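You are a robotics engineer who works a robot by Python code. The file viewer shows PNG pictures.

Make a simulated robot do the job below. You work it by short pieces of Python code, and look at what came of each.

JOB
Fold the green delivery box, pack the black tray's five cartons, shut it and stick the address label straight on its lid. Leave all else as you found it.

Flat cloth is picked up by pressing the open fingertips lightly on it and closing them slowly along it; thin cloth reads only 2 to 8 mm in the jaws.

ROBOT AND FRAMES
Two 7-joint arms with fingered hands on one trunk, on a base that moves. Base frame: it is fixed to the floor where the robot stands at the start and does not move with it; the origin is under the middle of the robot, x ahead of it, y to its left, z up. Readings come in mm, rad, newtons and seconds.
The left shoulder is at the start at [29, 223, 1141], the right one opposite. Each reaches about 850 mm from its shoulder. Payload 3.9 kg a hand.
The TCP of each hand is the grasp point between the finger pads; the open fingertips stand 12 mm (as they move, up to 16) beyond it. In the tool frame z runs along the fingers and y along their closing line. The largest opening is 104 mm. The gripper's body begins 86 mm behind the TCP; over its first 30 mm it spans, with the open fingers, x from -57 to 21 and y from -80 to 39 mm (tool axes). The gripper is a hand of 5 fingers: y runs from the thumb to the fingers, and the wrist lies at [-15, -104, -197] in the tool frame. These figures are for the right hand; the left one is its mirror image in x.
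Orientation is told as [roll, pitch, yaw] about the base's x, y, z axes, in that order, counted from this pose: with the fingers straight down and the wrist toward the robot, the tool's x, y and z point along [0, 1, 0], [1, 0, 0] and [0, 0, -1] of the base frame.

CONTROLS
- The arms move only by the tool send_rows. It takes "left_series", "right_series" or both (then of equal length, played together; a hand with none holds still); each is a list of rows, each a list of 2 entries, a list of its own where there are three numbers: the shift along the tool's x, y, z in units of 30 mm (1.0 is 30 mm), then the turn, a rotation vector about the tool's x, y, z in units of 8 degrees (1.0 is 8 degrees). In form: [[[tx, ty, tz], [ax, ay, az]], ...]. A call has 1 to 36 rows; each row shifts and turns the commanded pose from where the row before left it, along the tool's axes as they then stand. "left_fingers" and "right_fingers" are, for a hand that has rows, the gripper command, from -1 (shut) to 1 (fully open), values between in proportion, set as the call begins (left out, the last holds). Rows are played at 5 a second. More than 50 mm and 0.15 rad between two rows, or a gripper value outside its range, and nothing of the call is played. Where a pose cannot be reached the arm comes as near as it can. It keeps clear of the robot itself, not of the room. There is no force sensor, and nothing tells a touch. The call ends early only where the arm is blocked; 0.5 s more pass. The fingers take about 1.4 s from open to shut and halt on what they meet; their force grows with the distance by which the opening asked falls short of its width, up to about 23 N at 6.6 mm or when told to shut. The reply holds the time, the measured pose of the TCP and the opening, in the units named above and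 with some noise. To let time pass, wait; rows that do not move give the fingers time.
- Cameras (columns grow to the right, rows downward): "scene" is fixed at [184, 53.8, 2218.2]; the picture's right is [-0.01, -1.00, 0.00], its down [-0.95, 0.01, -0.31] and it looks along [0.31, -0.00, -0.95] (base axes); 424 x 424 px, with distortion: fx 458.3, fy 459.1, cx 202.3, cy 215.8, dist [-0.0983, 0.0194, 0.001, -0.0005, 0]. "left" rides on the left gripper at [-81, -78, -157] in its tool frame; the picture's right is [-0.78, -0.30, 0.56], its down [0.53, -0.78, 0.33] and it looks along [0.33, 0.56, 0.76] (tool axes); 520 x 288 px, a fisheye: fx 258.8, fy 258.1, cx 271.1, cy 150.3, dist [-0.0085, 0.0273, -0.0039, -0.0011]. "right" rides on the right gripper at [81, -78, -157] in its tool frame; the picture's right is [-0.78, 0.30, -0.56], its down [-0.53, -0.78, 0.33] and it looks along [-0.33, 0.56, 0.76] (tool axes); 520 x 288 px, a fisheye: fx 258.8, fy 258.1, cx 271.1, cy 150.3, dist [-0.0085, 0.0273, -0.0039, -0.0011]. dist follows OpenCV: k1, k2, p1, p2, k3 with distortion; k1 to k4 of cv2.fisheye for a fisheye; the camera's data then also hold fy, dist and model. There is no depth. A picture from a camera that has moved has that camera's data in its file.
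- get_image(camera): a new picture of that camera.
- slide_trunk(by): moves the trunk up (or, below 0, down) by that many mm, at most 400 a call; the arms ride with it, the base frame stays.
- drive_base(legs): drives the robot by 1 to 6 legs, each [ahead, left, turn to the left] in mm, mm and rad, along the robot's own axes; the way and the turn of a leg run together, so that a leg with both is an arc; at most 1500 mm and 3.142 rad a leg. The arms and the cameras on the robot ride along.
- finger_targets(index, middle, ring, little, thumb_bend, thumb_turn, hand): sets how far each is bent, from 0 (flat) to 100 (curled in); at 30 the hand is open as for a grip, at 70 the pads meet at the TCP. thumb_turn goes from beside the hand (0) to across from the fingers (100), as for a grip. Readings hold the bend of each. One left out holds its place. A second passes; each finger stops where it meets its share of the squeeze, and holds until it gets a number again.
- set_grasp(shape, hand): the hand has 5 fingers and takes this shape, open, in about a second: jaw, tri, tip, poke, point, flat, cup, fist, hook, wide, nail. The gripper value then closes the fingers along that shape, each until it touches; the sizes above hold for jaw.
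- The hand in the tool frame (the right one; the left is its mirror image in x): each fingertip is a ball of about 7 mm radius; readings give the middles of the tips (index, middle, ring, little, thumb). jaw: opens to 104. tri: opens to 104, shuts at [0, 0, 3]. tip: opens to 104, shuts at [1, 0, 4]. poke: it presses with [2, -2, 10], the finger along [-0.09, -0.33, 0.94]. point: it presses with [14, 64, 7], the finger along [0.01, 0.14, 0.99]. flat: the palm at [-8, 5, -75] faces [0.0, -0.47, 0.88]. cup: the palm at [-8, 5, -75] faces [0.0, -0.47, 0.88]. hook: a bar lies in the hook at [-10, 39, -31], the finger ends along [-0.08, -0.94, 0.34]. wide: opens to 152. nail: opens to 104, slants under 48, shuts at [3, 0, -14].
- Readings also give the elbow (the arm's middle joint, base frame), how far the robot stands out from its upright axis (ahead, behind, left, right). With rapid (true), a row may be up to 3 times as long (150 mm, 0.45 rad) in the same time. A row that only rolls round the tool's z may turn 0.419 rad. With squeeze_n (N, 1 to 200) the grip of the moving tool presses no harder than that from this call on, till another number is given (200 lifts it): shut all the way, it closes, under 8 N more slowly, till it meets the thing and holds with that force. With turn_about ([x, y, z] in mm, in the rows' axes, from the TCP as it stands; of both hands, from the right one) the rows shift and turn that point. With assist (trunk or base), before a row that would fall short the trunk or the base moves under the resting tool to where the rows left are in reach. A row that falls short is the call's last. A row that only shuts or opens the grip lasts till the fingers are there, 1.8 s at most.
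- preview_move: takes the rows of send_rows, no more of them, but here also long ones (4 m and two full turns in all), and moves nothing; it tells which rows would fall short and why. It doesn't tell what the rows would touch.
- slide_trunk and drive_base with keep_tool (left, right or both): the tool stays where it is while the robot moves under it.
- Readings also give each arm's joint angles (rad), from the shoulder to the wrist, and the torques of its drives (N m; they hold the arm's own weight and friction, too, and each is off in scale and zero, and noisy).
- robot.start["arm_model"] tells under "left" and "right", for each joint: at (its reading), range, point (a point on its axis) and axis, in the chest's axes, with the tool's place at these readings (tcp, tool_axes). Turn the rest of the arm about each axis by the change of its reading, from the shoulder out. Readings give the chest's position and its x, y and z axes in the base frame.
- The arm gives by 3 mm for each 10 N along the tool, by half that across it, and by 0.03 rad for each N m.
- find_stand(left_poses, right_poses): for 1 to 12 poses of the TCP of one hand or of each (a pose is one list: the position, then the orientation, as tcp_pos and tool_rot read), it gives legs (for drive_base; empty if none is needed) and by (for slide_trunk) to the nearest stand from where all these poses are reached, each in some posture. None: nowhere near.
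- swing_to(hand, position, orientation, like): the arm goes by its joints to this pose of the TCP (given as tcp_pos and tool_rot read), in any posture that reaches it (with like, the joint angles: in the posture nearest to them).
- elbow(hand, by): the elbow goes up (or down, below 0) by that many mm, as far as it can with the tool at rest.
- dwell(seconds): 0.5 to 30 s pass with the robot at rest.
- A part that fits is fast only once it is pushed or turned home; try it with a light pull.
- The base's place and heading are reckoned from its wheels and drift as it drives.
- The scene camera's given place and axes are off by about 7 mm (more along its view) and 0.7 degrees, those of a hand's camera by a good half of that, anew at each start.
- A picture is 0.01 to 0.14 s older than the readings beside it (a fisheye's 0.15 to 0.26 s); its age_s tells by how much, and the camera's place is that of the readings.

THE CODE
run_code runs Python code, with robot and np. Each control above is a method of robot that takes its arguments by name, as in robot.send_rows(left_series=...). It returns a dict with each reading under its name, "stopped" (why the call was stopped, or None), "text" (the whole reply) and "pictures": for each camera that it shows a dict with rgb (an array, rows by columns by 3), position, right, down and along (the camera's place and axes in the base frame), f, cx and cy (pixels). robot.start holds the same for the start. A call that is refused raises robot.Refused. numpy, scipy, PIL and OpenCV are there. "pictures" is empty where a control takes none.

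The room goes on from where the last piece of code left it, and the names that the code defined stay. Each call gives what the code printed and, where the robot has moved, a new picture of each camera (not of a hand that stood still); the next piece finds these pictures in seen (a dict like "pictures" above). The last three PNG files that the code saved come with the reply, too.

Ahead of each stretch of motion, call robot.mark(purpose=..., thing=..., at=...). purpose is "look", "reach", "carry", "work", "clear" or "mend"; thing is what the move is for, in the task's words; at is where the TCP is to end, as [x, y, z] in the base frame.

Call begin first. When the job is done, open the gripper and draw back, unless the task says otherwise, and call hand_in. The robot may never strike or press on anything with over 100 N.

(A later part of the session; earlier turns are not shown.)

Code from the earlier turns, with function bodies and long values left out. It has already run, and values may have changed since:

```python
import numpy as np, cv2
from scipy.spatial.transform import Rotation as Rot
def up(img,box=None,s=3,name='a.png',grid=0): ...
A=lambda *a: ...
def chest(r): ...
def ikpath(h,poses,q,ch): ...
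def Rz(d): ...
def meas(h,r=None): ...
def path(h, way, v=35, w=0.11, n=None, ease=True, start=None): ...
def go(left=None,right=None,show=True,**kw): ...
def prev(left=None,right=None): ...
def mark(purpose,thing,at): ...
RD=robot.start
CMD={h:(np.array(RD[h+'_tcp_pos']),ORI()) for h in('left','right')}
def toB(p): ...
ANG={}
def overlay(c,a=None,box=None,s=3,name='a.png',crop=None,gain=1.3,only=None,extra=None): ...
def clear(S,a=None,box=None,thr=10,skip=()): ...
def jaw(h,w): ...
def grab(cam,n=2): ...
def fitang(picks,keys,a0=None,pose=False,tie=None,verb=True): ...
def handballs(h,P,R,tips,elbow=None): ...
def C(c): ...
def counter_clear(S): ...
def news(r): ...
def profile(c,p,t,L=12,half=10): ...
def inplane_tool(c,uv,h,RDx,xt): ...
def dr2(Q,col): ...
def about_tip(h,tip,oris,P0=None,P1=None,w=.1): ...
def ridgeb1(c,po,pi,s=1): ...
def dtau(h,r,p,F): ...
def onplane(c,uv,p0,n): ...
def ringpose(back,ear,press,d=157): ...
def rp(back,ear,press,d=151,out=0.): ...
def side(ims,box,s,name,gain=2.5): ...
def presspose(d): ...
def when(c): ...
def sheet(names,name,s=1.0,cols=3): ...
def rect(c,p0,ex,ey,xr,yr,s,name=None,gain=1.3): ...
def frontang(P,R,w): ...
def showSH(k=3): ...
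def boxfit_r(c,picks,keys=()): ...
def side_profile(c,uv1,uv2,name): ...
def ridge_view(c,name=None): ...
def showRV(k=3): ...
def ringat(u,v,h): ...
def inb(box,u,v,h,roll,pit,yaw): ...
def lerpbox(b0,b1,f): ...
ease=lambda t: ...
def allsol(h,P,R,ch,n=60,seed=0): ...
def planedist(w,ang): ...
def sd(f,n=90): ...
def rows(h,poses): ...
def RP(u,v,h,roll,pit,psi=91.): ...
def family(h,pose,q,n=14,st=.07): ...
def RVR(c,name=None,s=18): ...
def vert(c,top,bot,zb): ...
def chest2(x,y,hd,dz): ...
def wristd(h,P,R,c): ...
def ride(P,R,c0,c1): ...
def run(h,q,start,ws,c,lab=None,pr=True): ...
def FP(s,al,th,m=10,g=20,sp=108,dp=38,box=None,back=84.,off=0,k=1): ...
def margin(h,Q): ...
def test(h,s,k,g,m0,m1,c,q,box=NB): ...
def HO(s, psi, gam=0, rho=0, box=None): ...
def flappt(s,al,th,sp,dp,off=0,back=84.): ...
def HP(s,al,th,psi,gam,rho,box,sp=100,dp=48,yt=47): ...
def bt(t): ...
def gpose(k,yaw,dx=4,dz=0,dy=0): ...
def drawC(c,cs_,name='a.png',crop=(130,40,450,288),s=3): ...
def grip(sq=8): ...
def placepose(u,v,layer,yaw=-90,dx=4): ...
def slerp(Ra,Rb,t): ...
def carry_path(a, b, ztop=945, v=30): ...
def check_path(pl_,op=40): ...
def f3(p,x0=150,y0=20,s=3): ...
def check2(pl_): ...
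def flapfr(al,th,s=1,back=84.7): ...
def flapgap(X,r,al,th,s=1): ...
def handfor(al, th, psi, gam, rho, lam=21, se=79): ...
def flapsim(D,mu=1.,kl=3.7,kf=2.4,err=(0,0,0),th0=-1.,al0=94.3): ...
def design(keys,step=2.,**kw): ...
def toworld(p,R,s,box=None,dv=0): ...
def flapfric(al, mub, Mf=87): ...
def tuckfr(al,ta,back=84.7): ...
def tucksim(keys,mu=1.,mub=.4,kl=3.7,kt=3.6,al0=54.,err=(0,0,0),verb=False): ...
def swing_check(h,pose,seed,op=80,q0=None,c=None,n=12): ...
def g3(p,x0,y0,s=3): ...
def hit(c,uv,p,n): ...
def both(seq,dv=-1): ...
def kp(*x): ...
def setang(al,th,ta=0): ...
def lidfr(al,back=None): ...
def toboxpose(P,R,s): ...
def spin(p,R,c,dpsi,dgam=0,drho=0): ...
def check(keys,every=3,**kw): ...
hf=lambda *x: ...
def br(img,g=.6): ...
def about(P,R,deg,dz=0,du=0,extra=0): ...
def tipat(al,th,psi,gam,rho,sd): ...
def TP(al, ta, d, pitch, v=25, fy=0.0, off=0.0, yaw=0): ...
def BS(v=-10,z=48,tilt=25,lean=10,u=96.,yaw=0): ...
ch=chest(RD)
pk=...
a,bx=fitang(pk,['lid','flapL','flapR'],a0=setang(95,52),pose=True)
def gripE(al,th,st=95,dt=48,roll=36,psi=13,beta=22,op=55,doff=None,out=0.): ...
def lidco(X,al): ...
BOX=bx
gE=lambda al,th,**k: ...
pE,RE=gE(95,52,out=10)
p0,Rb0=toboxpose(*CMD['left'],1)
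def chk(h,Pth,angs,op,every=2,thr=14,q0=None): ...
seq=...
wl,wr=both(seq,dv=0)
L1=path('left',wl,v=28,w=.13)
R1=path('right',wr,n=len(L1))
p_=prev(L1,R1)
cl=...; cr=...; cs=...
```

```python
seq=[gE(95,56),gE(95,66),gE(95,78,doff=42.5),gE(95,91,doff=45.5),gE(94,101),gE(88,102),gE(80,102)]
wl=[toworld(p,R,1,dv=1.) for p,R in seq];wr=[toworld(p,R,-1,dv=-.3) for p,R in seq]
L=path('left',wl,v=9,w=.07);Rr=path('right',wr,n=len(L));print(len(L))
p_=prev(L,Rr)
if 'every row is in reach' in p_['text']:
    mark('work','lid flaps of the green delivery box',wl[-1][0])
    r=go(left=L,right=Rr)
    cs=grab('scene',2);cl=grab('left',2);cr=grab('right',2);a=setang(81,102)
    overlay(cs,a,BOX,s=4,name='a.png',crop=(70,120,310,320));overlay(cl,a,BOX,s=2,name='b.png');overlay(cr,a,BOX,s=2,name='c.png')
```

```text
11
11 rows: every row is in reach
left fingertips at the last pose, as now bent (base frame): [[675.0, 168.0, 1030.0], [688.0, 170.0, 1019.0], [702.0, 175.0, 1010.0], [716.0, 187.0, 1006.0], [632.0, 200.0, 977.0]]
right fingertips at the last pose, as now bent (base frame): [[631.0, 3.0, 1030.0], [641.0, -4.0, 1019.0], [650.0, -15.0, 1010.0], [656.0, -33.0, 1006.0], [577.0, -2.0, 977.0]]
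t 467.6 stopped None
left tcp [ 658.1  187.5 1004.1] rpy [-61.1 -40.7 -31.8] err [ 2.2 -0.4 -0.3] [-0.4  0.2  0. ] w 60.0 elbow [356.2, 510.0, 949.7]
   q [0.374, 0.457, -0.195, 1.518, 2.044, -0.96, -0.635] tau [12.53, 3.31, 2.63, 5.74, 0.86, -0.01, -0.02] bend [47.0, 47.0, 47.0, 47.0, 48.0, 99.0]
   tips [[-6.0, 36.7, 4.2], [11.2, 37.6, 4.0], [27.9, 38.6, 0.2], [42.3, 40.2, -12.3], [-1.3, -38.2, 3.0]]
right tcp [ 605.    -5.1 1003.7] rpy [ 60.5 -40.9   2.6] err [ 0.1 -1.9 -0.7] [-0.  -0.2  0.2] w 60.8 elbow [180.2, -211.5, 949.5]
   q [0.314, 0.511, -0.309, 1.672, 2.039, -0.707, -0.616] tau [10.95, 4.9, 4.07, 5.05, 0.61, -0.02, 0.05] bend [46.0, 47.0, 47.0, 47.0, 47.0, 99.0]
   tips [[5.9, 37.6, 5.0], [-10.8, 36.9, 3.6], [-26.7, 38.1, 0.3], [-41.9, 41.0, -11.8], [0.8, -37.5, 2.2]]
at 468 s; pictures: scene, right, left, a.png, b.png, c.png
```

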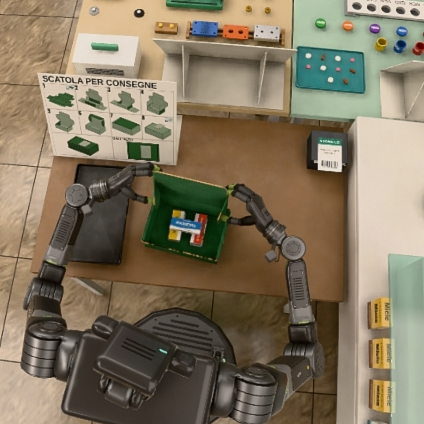

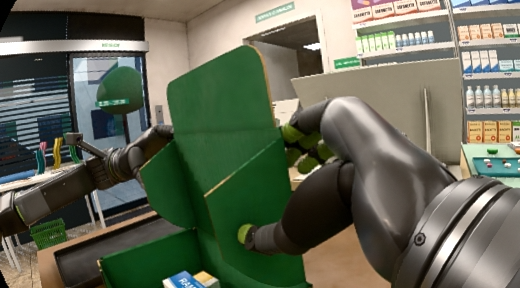

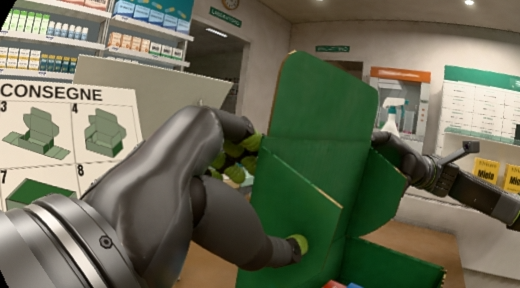

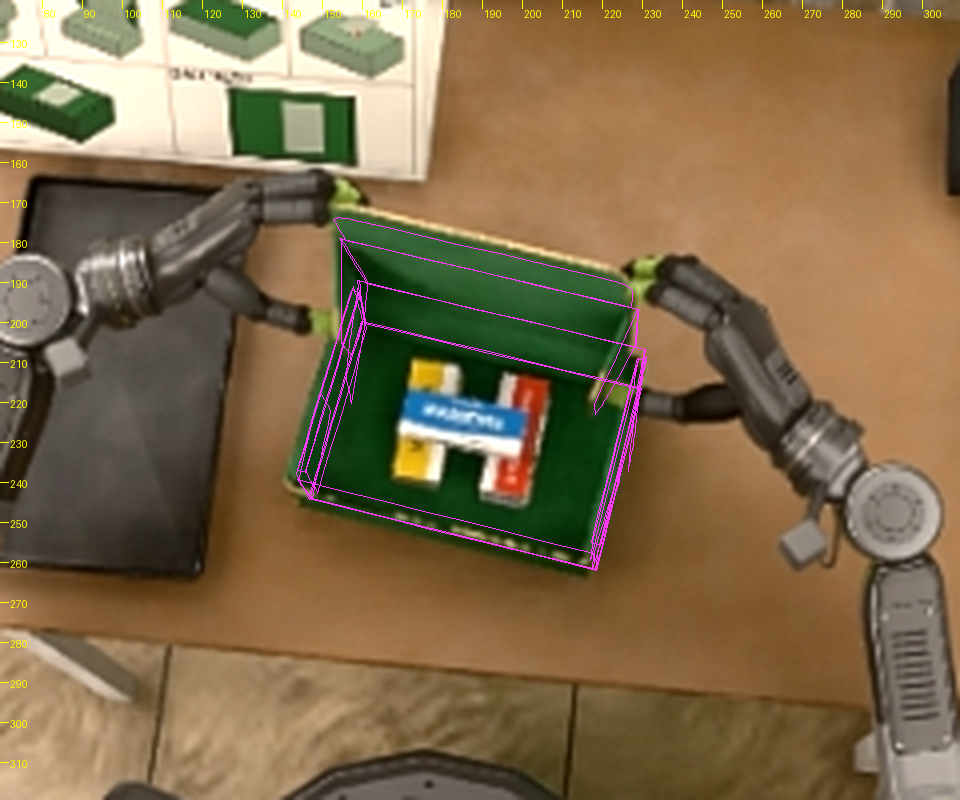

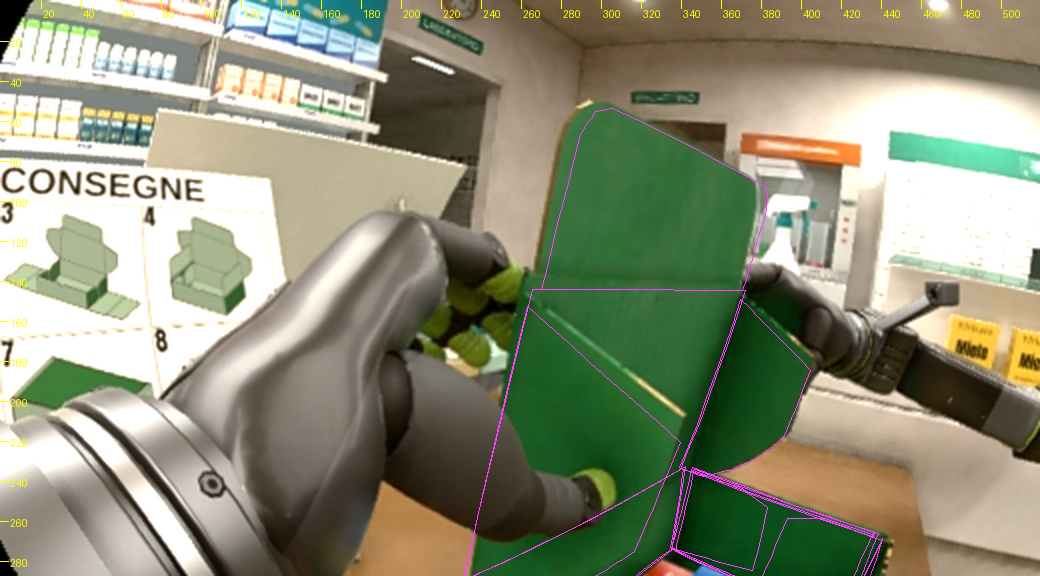

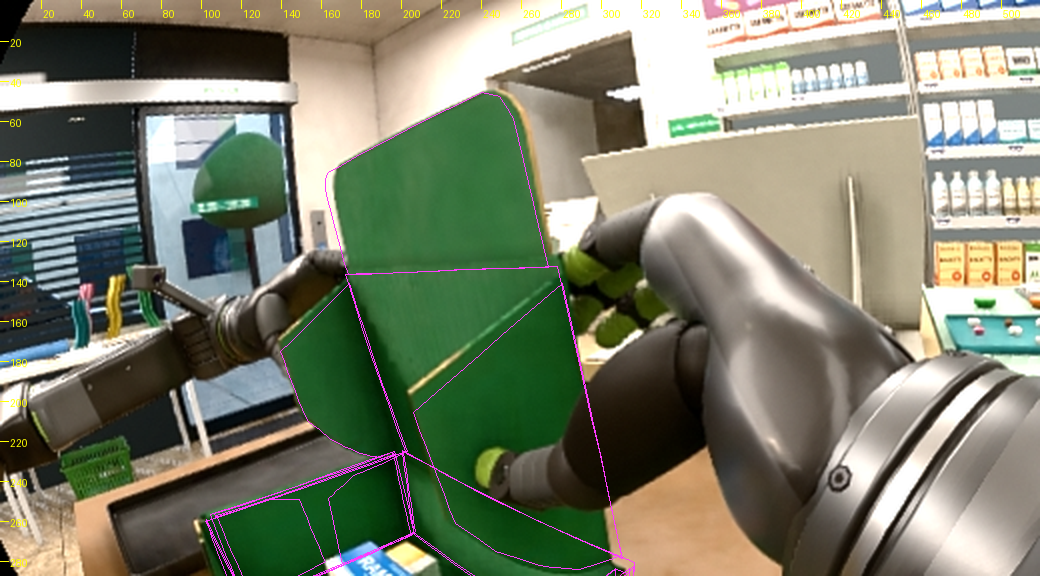

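```python
up(br(cl['rgb']),(220,120,470,288),4,'a.png',20);up(br(cr['rgb']),(80,120,330,288),4,'b.png',20);up(br(cs['rgb']),(130,160,245,275),8,'c.png',10)
```

```text
at 468 s; pictures: a.png, b.png, c.png
```

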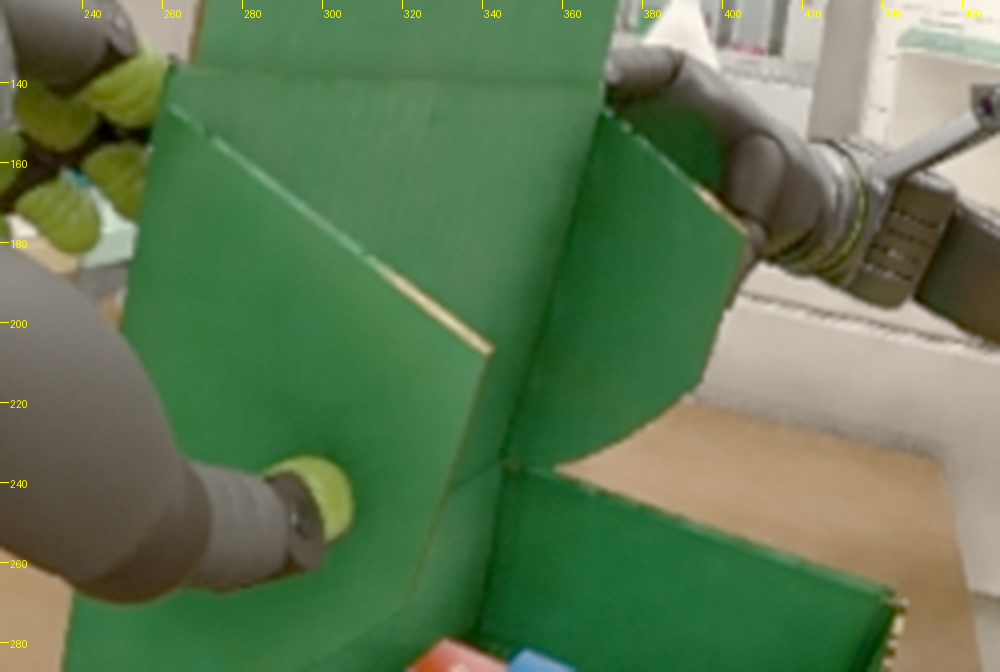

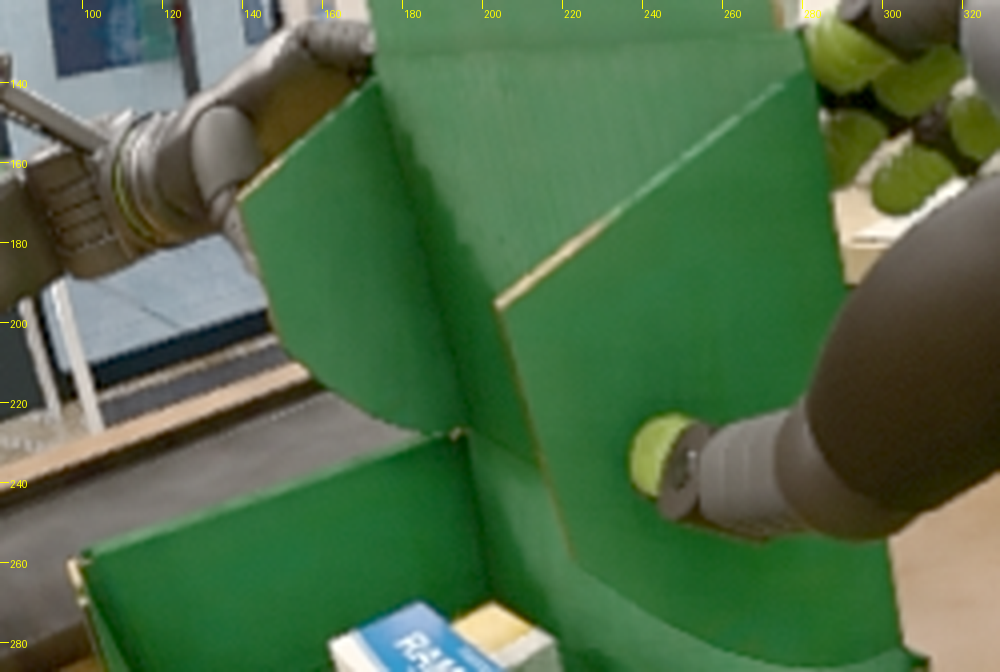

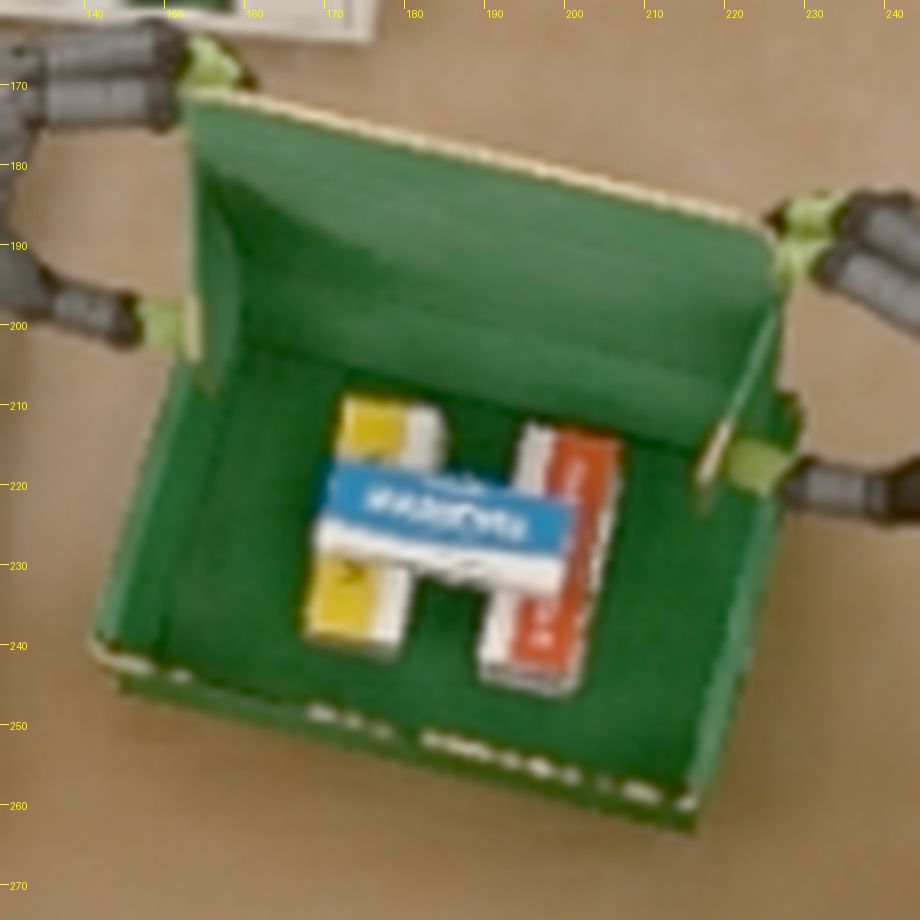

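```python
pk=[(cl,(263,136.5),'lid',302,107),(cl,(343,207.5),'flapL',271,175),(cl,(406.2,178),'flapR',271,-175),(cl,(346.5,235.5),'lid',155.5,-105.5),(cl,(339.5,278),'base',75,-109.6),(cl,(445.7,270),'front',-154.5,-114),
    (cr,(280,128),'lid',302,-107),(cr,(204.5,196),'flapR',271,-175),(cr,(140,170),'flapL',271,175),(cr,(197,227.5),'lid',155.5,105.5),(cr,(202.5,267.5),'base',75,109.6),(cr,(98,260.5),'front',-154.5,114),
    (cs,(141,240.7),'front',-154.5,114),(cs,(216,259.8),'front',-154.5,-114)]
for keys in (['lid','flapL','flapR','back'],['lid','flapL','flapR','back','tip']):
    a,bx=fitang(pk,keys,a0=dict(setang(85,102),tip=0),pose=True);print(bx)
overlay(cs,a,bx,s=4,name='a.png',crop=(70,120,310,320));overlay(cl,a,bx,s=2,name='b.png');overlay(cr,a,bx,s=2,name='c.png')
```

```text
{'lid': 5.3, 'flapL': 105.9, 'flapR': 99.7, 'back': 88.0} [-7.7  0.8 -0.2] res [-0.7  4.3 -0.5 -0.1  0.9  0.4 -0.4  1.2 -1.2 -0.4  0.4  0.6 -0.   2.
  0.  -0.7  0.3 -0.7 -0.2  0.5  1.4  1.7 -0.3 -0.3  2.   1.   1.   0.6]
{'c': array([577.05703354, 106.71743292, 822.3       ]), 'yaw': np.float64(-15.148228679974459)}
{'lid': 6.4, 'flapL': 104.5, 'flapR': 100.5, 'back': 87.3, 'tip': 0.4} [-7.8  1.8 -0.2] res [ 0.4  2.3 -0.5 -0.8  0.7  0.8 -0.9  1.1 -1.4 -0.1  0.5  0.7  0.3  2.1
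 -0.1 -0.3 -0.3 -1.4 -0.1 -0.6  0.9  0.6 -0.8 -1.5  1.8  0.8  0.9  0.6]
{'c': array([577.23158708, 107.72621253, 822.3       ]), 'yaw': np.float64(-15.173986933155634)}
at 468 s; pictures: a.png, b.png, c.png
```

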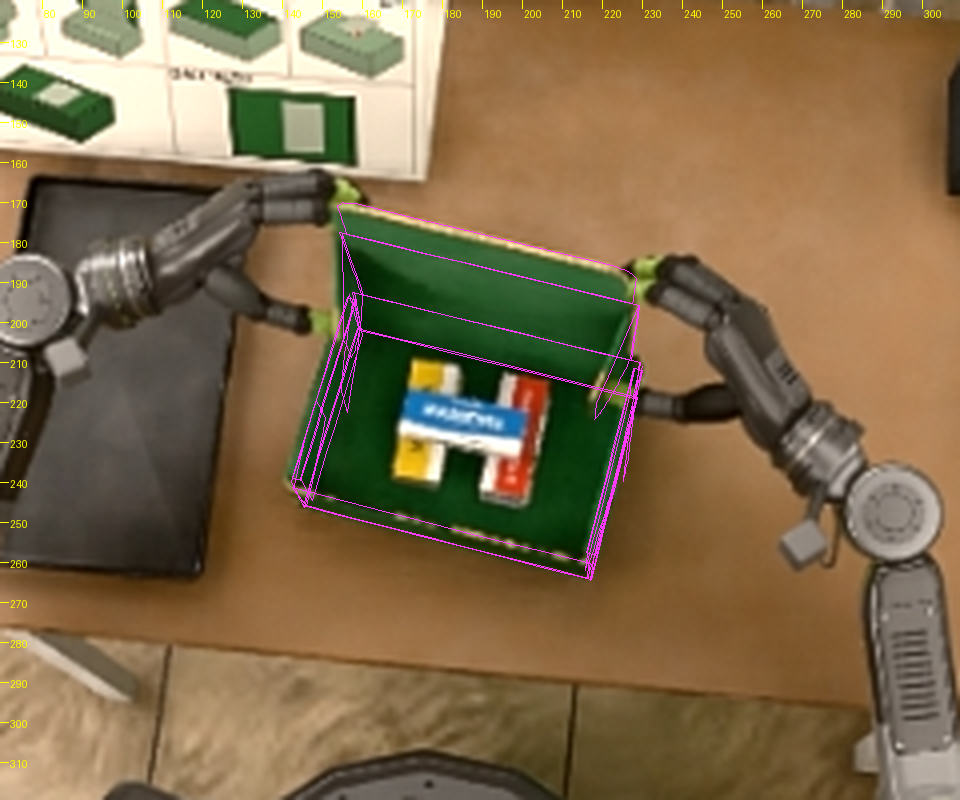

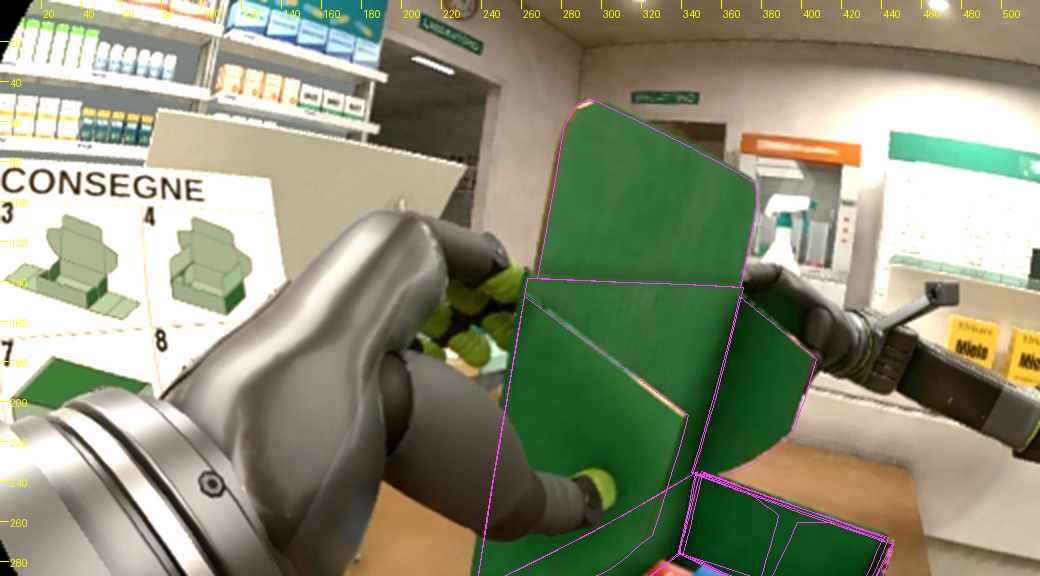

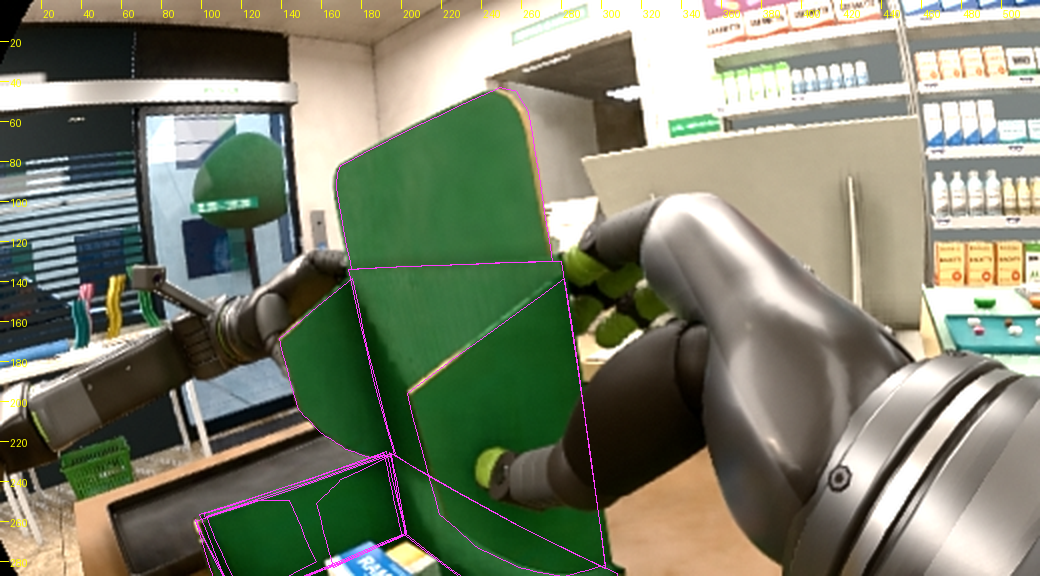

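```python
BOX=dict(c=(bx['c']+A(577.06,106.7,822.3))/2,yaw=-15.15);BK=87.5;ANG.update(back=87.5,lid=6.2,flapL=104,flapR=101)
for h,s in (('left',1),('right',-1)):
    p,R=toboxpose(*meas(h),s);print(h,lidco(p+jaw('left',60)@R.T,86.3).tolist())
def about(P,R,deg,du=0,dv=0,dz=0):
    Q0=Rz(BOX['yaw']);H=BOX['c']+Q0@lidfr(90)[0];Q=Rot.from_rotvec(Q0@A(0,-np.radians(deg),0)).as_matrix()
    return H+Q@(P-H)+Q0@A(du,dv,dz),Q@R
wl=[about(*CMD['left'],d,dv=.5*d/20) for d in (7,14,20)];wr=[about(*CMD['right'],d,dv=1.2*d/20) for d in (7,14,20)]
L=path('left',wl,v=8,w=.06);Rr=path('right',wr,n=len(L));print(len(L))
p_=prev(L,Rr)
if 'every row is in reach' in p_['text']:
    mark('work','lid of the green delivery box',wl[-1][0])
    r=go(left=L,right=Rr)
    cs=grab('scene',2);cl=grab('left',2);cr=grab('right',2);a=setang(66.5,102)
    overlay(cs,a,BOX,s=4,name='a.png',crop=(70,120,310,320));overlay(cl,a,BOX,s=2,name='b.png');overlay(cr,a,BOX,s=2,name='c.png')
```

```text
left [[129.9, -8.6, 85.6], [117.7, -19.5, 90.2], [108.1, -30.8, 98.6], [102.8, -39.3, 118.2], [80.8, 45.1, 104.7]]
right [[129.6, -7.3, 87.7], [117.5, -18.4, 92.2], [108.0, -29.8, 100.5], [102.9, -38.6, 120.0], [80.3, 45.9, 107.6]]
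7
7 rows: every row is in reach
left fingertips at the last pose, as now bent (base frame): [[632.0, 180.0, 1021.0], [648.0, 181.0, 1015.0], [664.0, 186.0, 1011.0], [679.0, 197.0, 1011.0], [608.0, 206.0, 955.0]]
right fingertips at the last pose, as now bent (base frame): [[588.0, 16.0, 1022.0], [601.0, 7.0, 1015.0], [612.0, -4.0, 1011.0], [620.0, -22.0, 1011.0], [555.0, 6.0, 955.0]]
t 469.7 stopped None
left tcp [623.  195.9 989.5] rpy [-50.2 -59.4 -40.1] err [-0.3 -1.3 -0.1] [-0.4  0.3  0.1] w 63.8 elbow [319.9, 485.8, 922.9]
   q [0.241, 0.349, -0.054, 1.541, 2.131, -1.105, -1.08] tau [11.6, 2.79, 1.69, 6.25, 0.82, 0.05, 0.0] bend [47.0, 47.0, 47.0, 47.0, 44.0, 100.0]
   tips [[-6.0, 36.7, 4.2], [11.2, 37.6, 4.0], [27.9, 38.6, 0.2], [42.3, 40.2, -12.3], [0.5, -38.9, 4.0]]
right tcp [571.9   5.7 989.5] rpy [ 49.3 -59.4  10.8] err [-0.5 -1.1 -0.4] [ 0.2 -0.1 -0.2] w 51.7 elbow [149.4, -163.3, 917.1]
   q [0.157, 0.361, -0.145, 1.691, 2.122, -0.876, -1.11] tau [9.13, 4.32, 2.28, 5.33, 0.56, -0.31, 0.08] bend [48.0, 51.0, 55.0, 55.0, 50.0, 100.0]
   tips [[5.9, 35.0, 3.6], [-10.4, 31.7, 4.3], [-27.0, 27.1, 0.0], [-42.0, 29.8, -11.4], [-0.3, -34.2, 2.6]]
at 470 s; pictures: scene, right, left, a.png, b.png, c.png
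```

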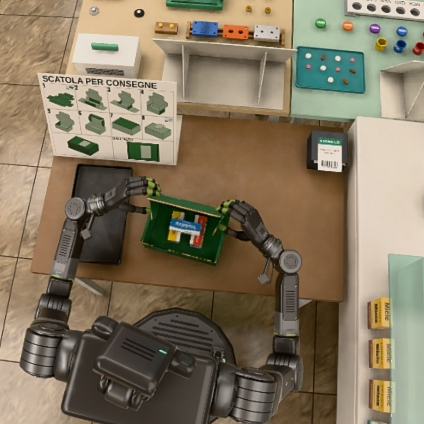

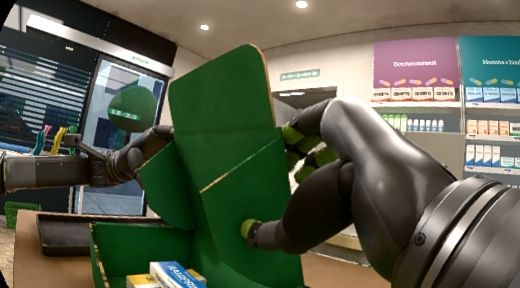

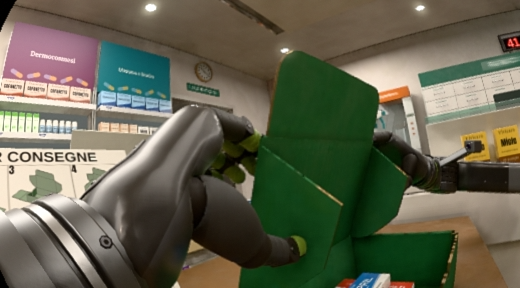

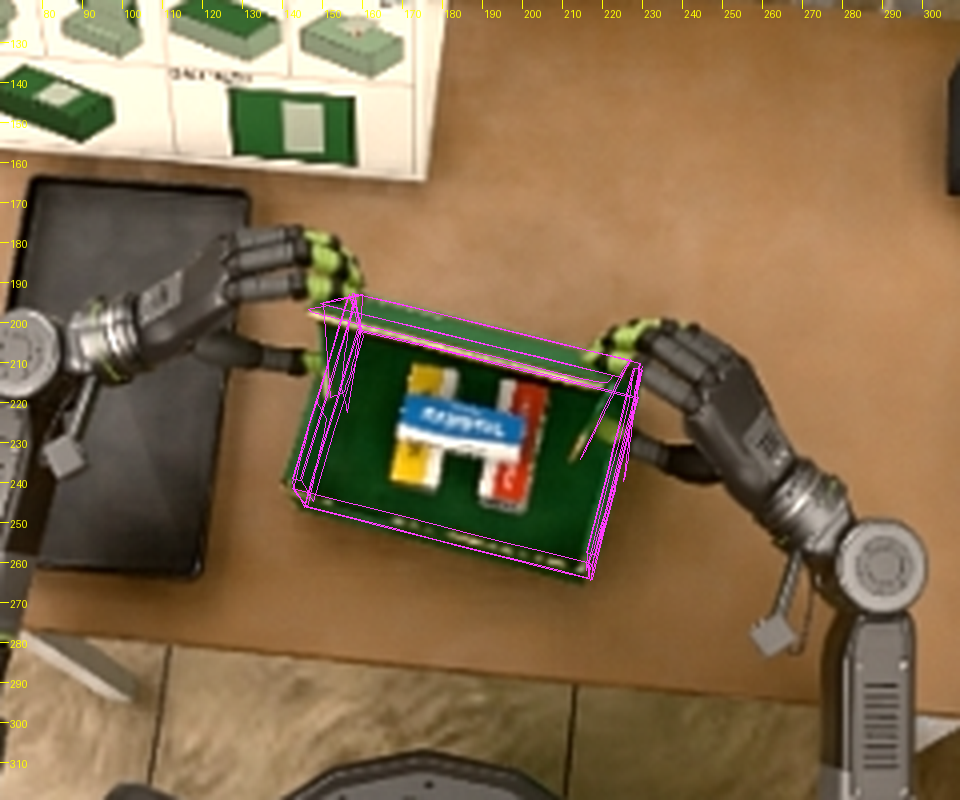

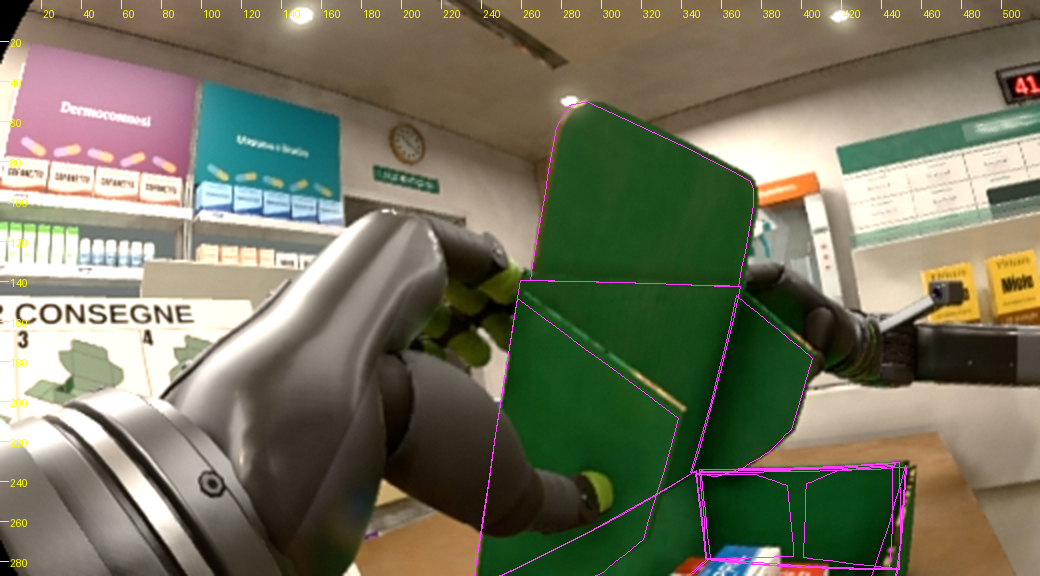

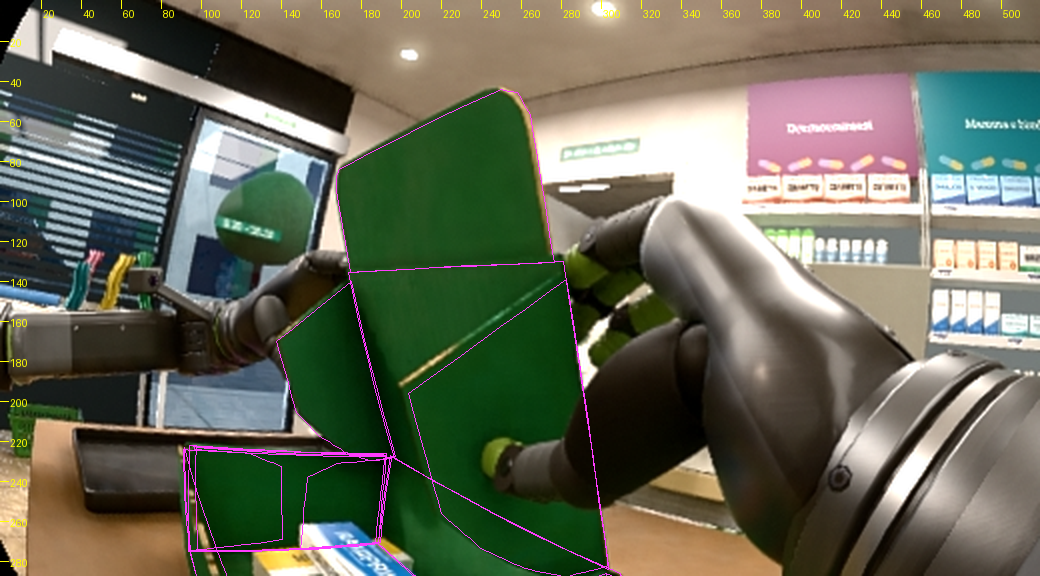

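```python
wl=[about(*CMD['left'],d,du=-1.5*d/25) for d in (8,17,25)];wr=[about(*CMD['right'],d,du=-1.5*d/25,dv=-1*d/25) for d in (8,17,25)]
L=path('left',wl,v=8,w=.06);Rr=path('right',wr,n=len(L));print(len(L))
n=len(L);ok=True
for h,Pt in (('left',L),('right',Rr)):
    SS,o=chk(h,Pt,lambda i:setang(67-25*(i+1)/n,102),58,4,thr=8)
    zm=min((round(p[2]-r_),n_) for S in SS for n_,p,r_ in S if p[0]>391.6+.109*p[1]-r_);print('lowest over table',zm);ok&=zm[0]>848
p_=prev(L,Rr)
if ok and 'every row is in reach' in p_['text']:
    mark('work','lid of the green delivery box',wl[-1][0])
    r=go(left=L,right=Rr)
    cs=grab('scene',2);cl=grab('left',2);cr=grab('right',2);a=setang(42,100)
    overlay(cs,a,BOX,s=4,name='a.png',crop=(70,120,310,320));overlay(cl,a,BOX,s=2,name='b.png');overlay(cr,a,BOX,s=2,name='c.png')
```

```text
9
l 0 [ 18.  99. 165.] [ 0.23  0.34 -0.05  1.54  2.13 -1.12 -1.13] 0.0 [316. 487. 920.] lid/indexT:-2 lid/index2:-1 flapL/thumbT:-1 flapL/index2:2 tuck/index2:3 flapL/thumb:7 lid/index1:8 
l 4 [  0.  99. 150.] [ 0.19  0.28  0.01  1.5   2.18 -1.25 -1.4 ] 0.0 [302. 473. 911.] lid/indexT:-5 lid/index2:-4 tuck/index2:0 flapL/index2:0 flapL/thumbT:0 lid/index1:5 lid/middleT:6 flapL/thumb:8 
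l 8 [-13.  99. 134.] [ 0.19  0.24  0.04  1.43  2.22 -1.39 -1.63] 0.0 [297. 461. 907.] lid/indexT:-5 lid/index2:-3 tuck/index2:0 flapL/thumbT:0 flapL/index2:1 lid/index1:6 lid/middleT:7 flapL/thumb:7 tuck/indexT:8 
lowest over table (856, 'wrist')
r 0 [ 18. -98. 165.] [ 0.15  0.35 -0.13  1.68  2.13 -0.9  -1.16] 0.0 [ 150. -156.  915.] lid/indexT:-2 flapR/thumbT:-1 lid/index2:0 tuck/index2:3 flapR/index2:4 flapR/thumb:6 lid/index1:8 (139, 'fore')
r 4 [  1. -99. 150.] [ 0.1   0.28 -0.07  1.64  2.18 -1.05 -1.44] 0.0 [ 141. -132.  906.] lid/indexT:-4 lid/index2:-3 flapR/thumbT:0 tuck/index2:1 flapR/index2:1 lid/index1:6 lid/middleT:7 flapR/thumb:7 (153, 'wrist')
r 8 [-12. -99. 135.] [ 0.09  0.23 -0.03  1.57  2.22 -1.2  -1.69] 0.0 [ 140. -117.  901.] lid/indexT:-4 lid/index2:-3 flapR/thumbT:0 tuck/index2:1 flapR/index2:1 lid/index1:7 lid/middleT:7 flapR/thumb:8 (154, 'wrist')
lowest over table (858, 'wrist')
9 rows: every row is in reach
left fingertips at the last pose, as now bent (base frame): [[585.0, 192.0, 990.0], [602.0, 193.0, 991.0], [619.0, 198.0, 993.0], [632.0, 210.0, 998.0], [593.0, 210.0, 916.0]]
right fingertips at the last pose, as now bent (base frame): [[541.0, 28.0, 988.0], [555.0, 18.0, 986.0], [565.0, 5.0, 982.0], [572.0, -12.0, 987.0], [538.0, 9.0, 921.0]]
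t 472.8 stopped None
left tcp [590.5 205.6 956.6] rpy [  4.5 -77.  -91.7] err [-0.4 -0.4  0.2] [-0.2  0.1  0.1] w 45.6 elbow [296.9, 458.8, 909.4]
   q [0.185, 0.244, 0.035, 1.417, 2.229, -1.391, -1.635] tau [9.81, 2.85, 0.33, 5.5, 0.55, -0.12, -0.07] bend [52.0, 53.0, 57.0, 57.0, 52.0, 100.0]
   tips [[-5.4, 31.3, 4.0], [11.0, 29.3, 4.1], [26.9, 25.3, -0.3], [43.0, 25.6, -11.7], [0.1, -32.1, 2.6]]
right tcp [540.8  13.  955.3] rpy [ -6.1 -76.8  63.3] err [ 1.2 -1.7 -1.6] [ 0.2 -0.4 -0.1] w 59.1 elbow [141.9, -118.6, 905.1]
   q [0.089, 0.229, -0.04, 1.559, 2.227, -1.201, -1.703] tau [8.98, 2.4, 1.79, 5.71, 0.91, -0.2, 0.07] bend [47.0, 47.0, 47.0, 47.0, 48.0, 99.0]
   tips [[5.5, 37.6, 3.7], [-10.7, 36.3, 3.7], [-27.4, 36.8, -0.6], [-43.4, 40.2, -11.4], [0.2, -37.3, 3.8]]
at 473 s; pictures: scene, right, left, a.png, b.png, c.png
```

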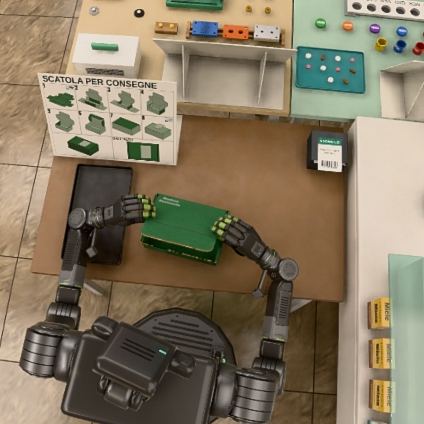

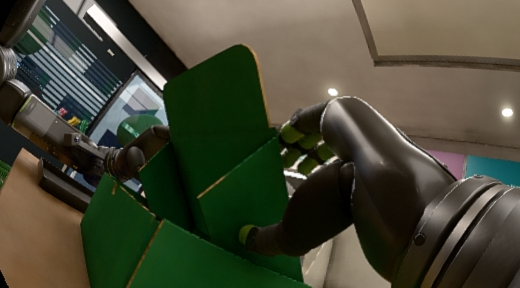

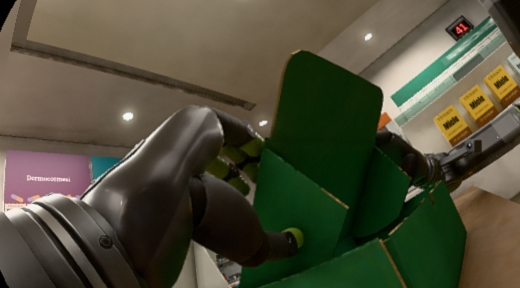

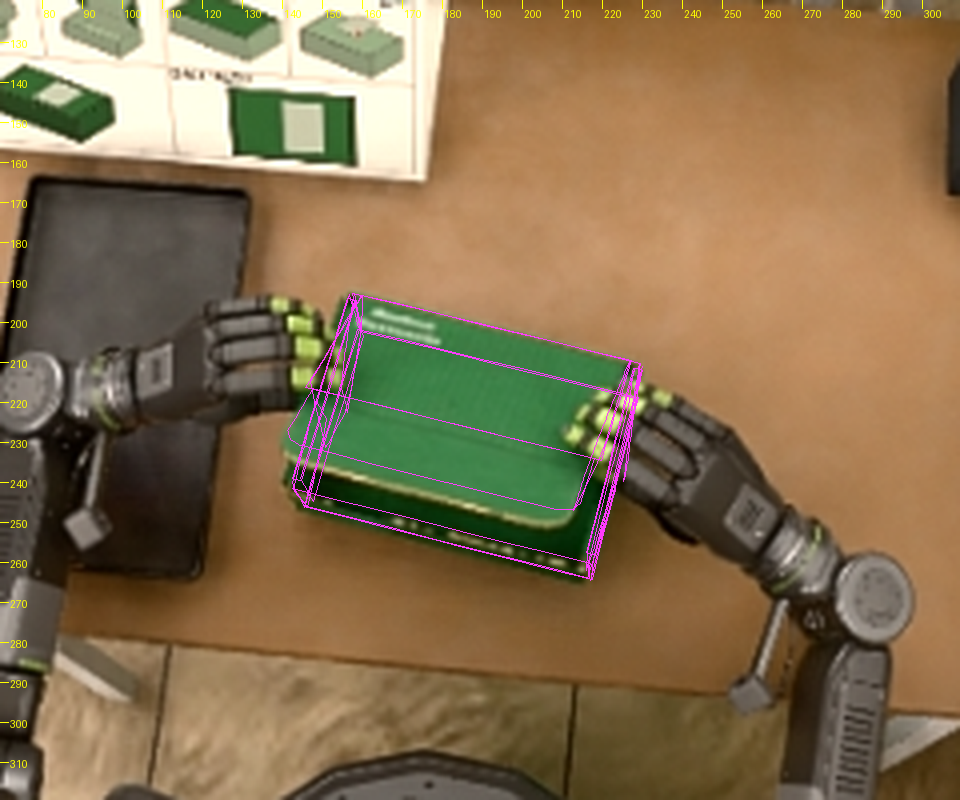

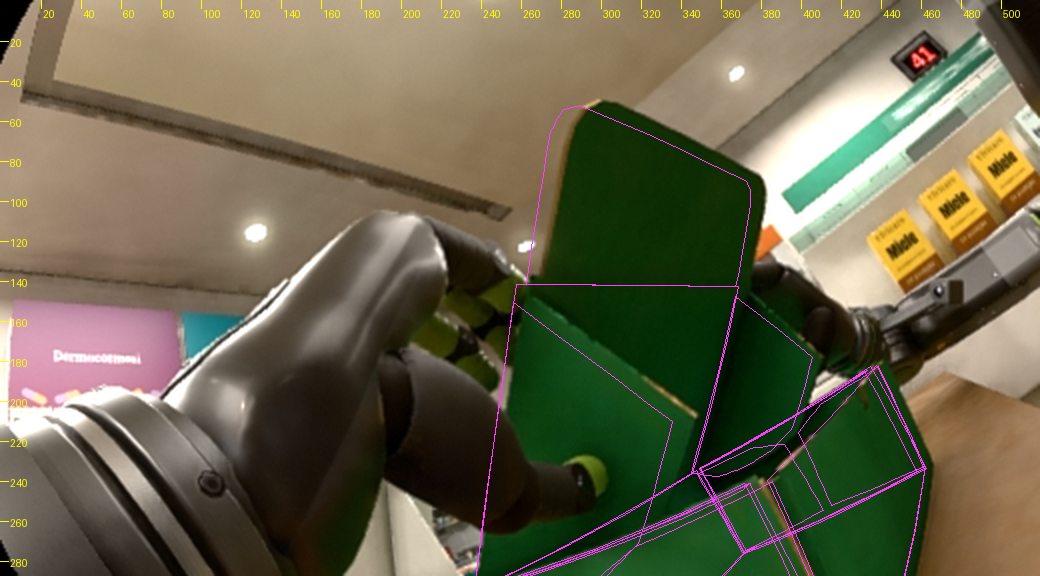

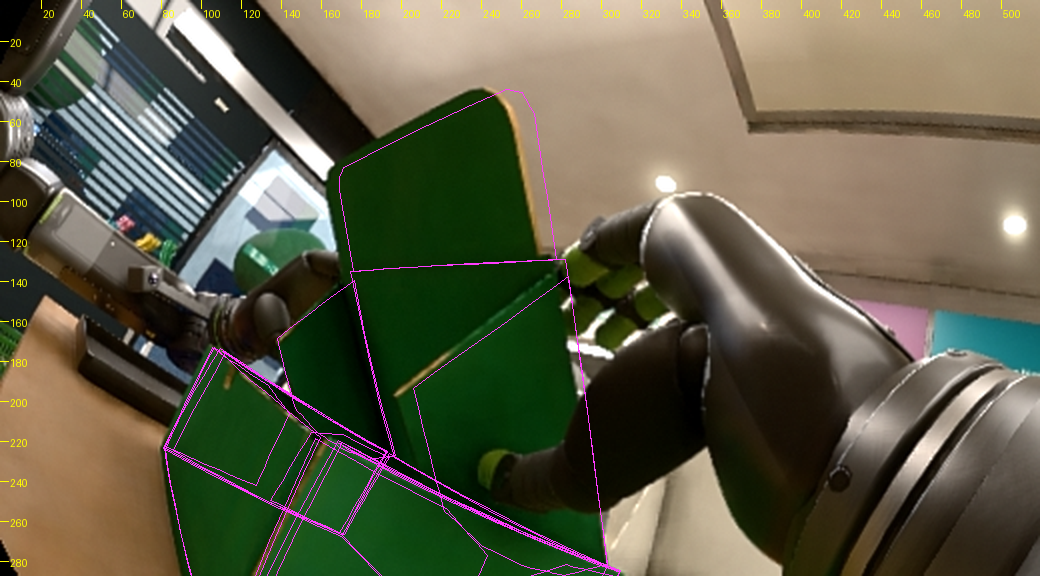

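```python
Q0=Rz(BOX['yaw']);nrm=Q0@(-lidfr(40)[2])
def off(h,dv,dn): return CMD[h][0]+Q0@A(0,dv*(1 if h=='left' else -1),0)+dn*nrm,CMD[h][1]
wl=[off('left',11,1),off('left',14,16)];wr=[off('right',10,1),off('right',13,16)]
L=path('left',wl,v=6,w=.06);Rr=path('right',wr,n=len(L));print(len(L))
p_=prev(L,Rr)
if 'every row is in reach' in p_['text']:
    mark('clear','lid of the green delivery box',wl[-1][0])
    r=go(left=L,right=Rr,left_fingers=2*66/104-1,right_fingers=2*66/152-1)
    cs=grab('scene',2);cl=grab('left',2);cr=grab('right',2);a=setang(41,92)
    overlay(cs,a,BOX,s=4,name='a.png',crop=(70,120,310,320));overlay(cl,a,BOX,s=2,name='b.png',gain=1.8);overlay(cr,a,BOX,s=2,name='c.png',gain=1.8)
```

```text
6
6 rows: every row is in reach
left fingertips at the last pose, as now bent (base frame): [[600.0, 205.0, 997.0], [616.0, 206.0, 995.0], [632.0, 211.0, 992.0], [646.0, 224.0, 996.0], [605.0, 220.0, 936.0]]
right fingertips at the last pose, as now bent (base frame): [[547.0, 13.0, 1002.0], [562.0, 4.0, 1003.0], [573.0, -8.0, 1004.0], [580.0, -26.0, 1010.0], [544.0, -7.0, 930.0]]
t 474.4 stopped None
left tcp [604.  216.6 969.2] rpy [  4.4 -77.2 -91.7] err [-0.5 -0.2  0.6] [-0.4  0.1  0.1] w 65.7 elbow [310.8, 463.1, 912.7]
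   q [0.223, 0.265, 0.049, 1.398, 2.239, -1.401, -1.606] tau [11.05, 3.65, 1.68, 6.09, 0.96, 0.04, -0.03] bend [45.0, 45.0, 45.0, 44.0, 44.0, 99.0]
   tips [[-5.6, 40.3, 4.1], [11.1, 40.2, 4.1], [28.6, 39.9, 0.0], [41.1, 42.7, -12.4], [-1.3, -41.6, 2.6]]
right tcp [547.4  -1.6 967.2] rpy [ -5.8 -76.9  63.1] err [ 1.2 -1.  -1.9] [ 0.2 -0.3 -0.1] w 65.3 elbow [148.7, -127.1, 906.1]
   q [0.119, 0.248, -0.023, 1.555, 2.236, -1.204, -1.667] tau [8.42, 3.51, 2.53, 5.86, 0.97, -0.11, 0.06] bend [45.0, 45.0, 45.0, 44.0, 45.0, 99.0]
   tips [[5.5, 39.3, 3.4], [-10.5, 40.5, 2.6], [-26.8, 41.1, 0.3], [-43.2, 43.0, -12.4], [0.4, -41.0, 3.9]]
at 474 s; pictures: scene, right, left, a.png, b.png, c.png
```

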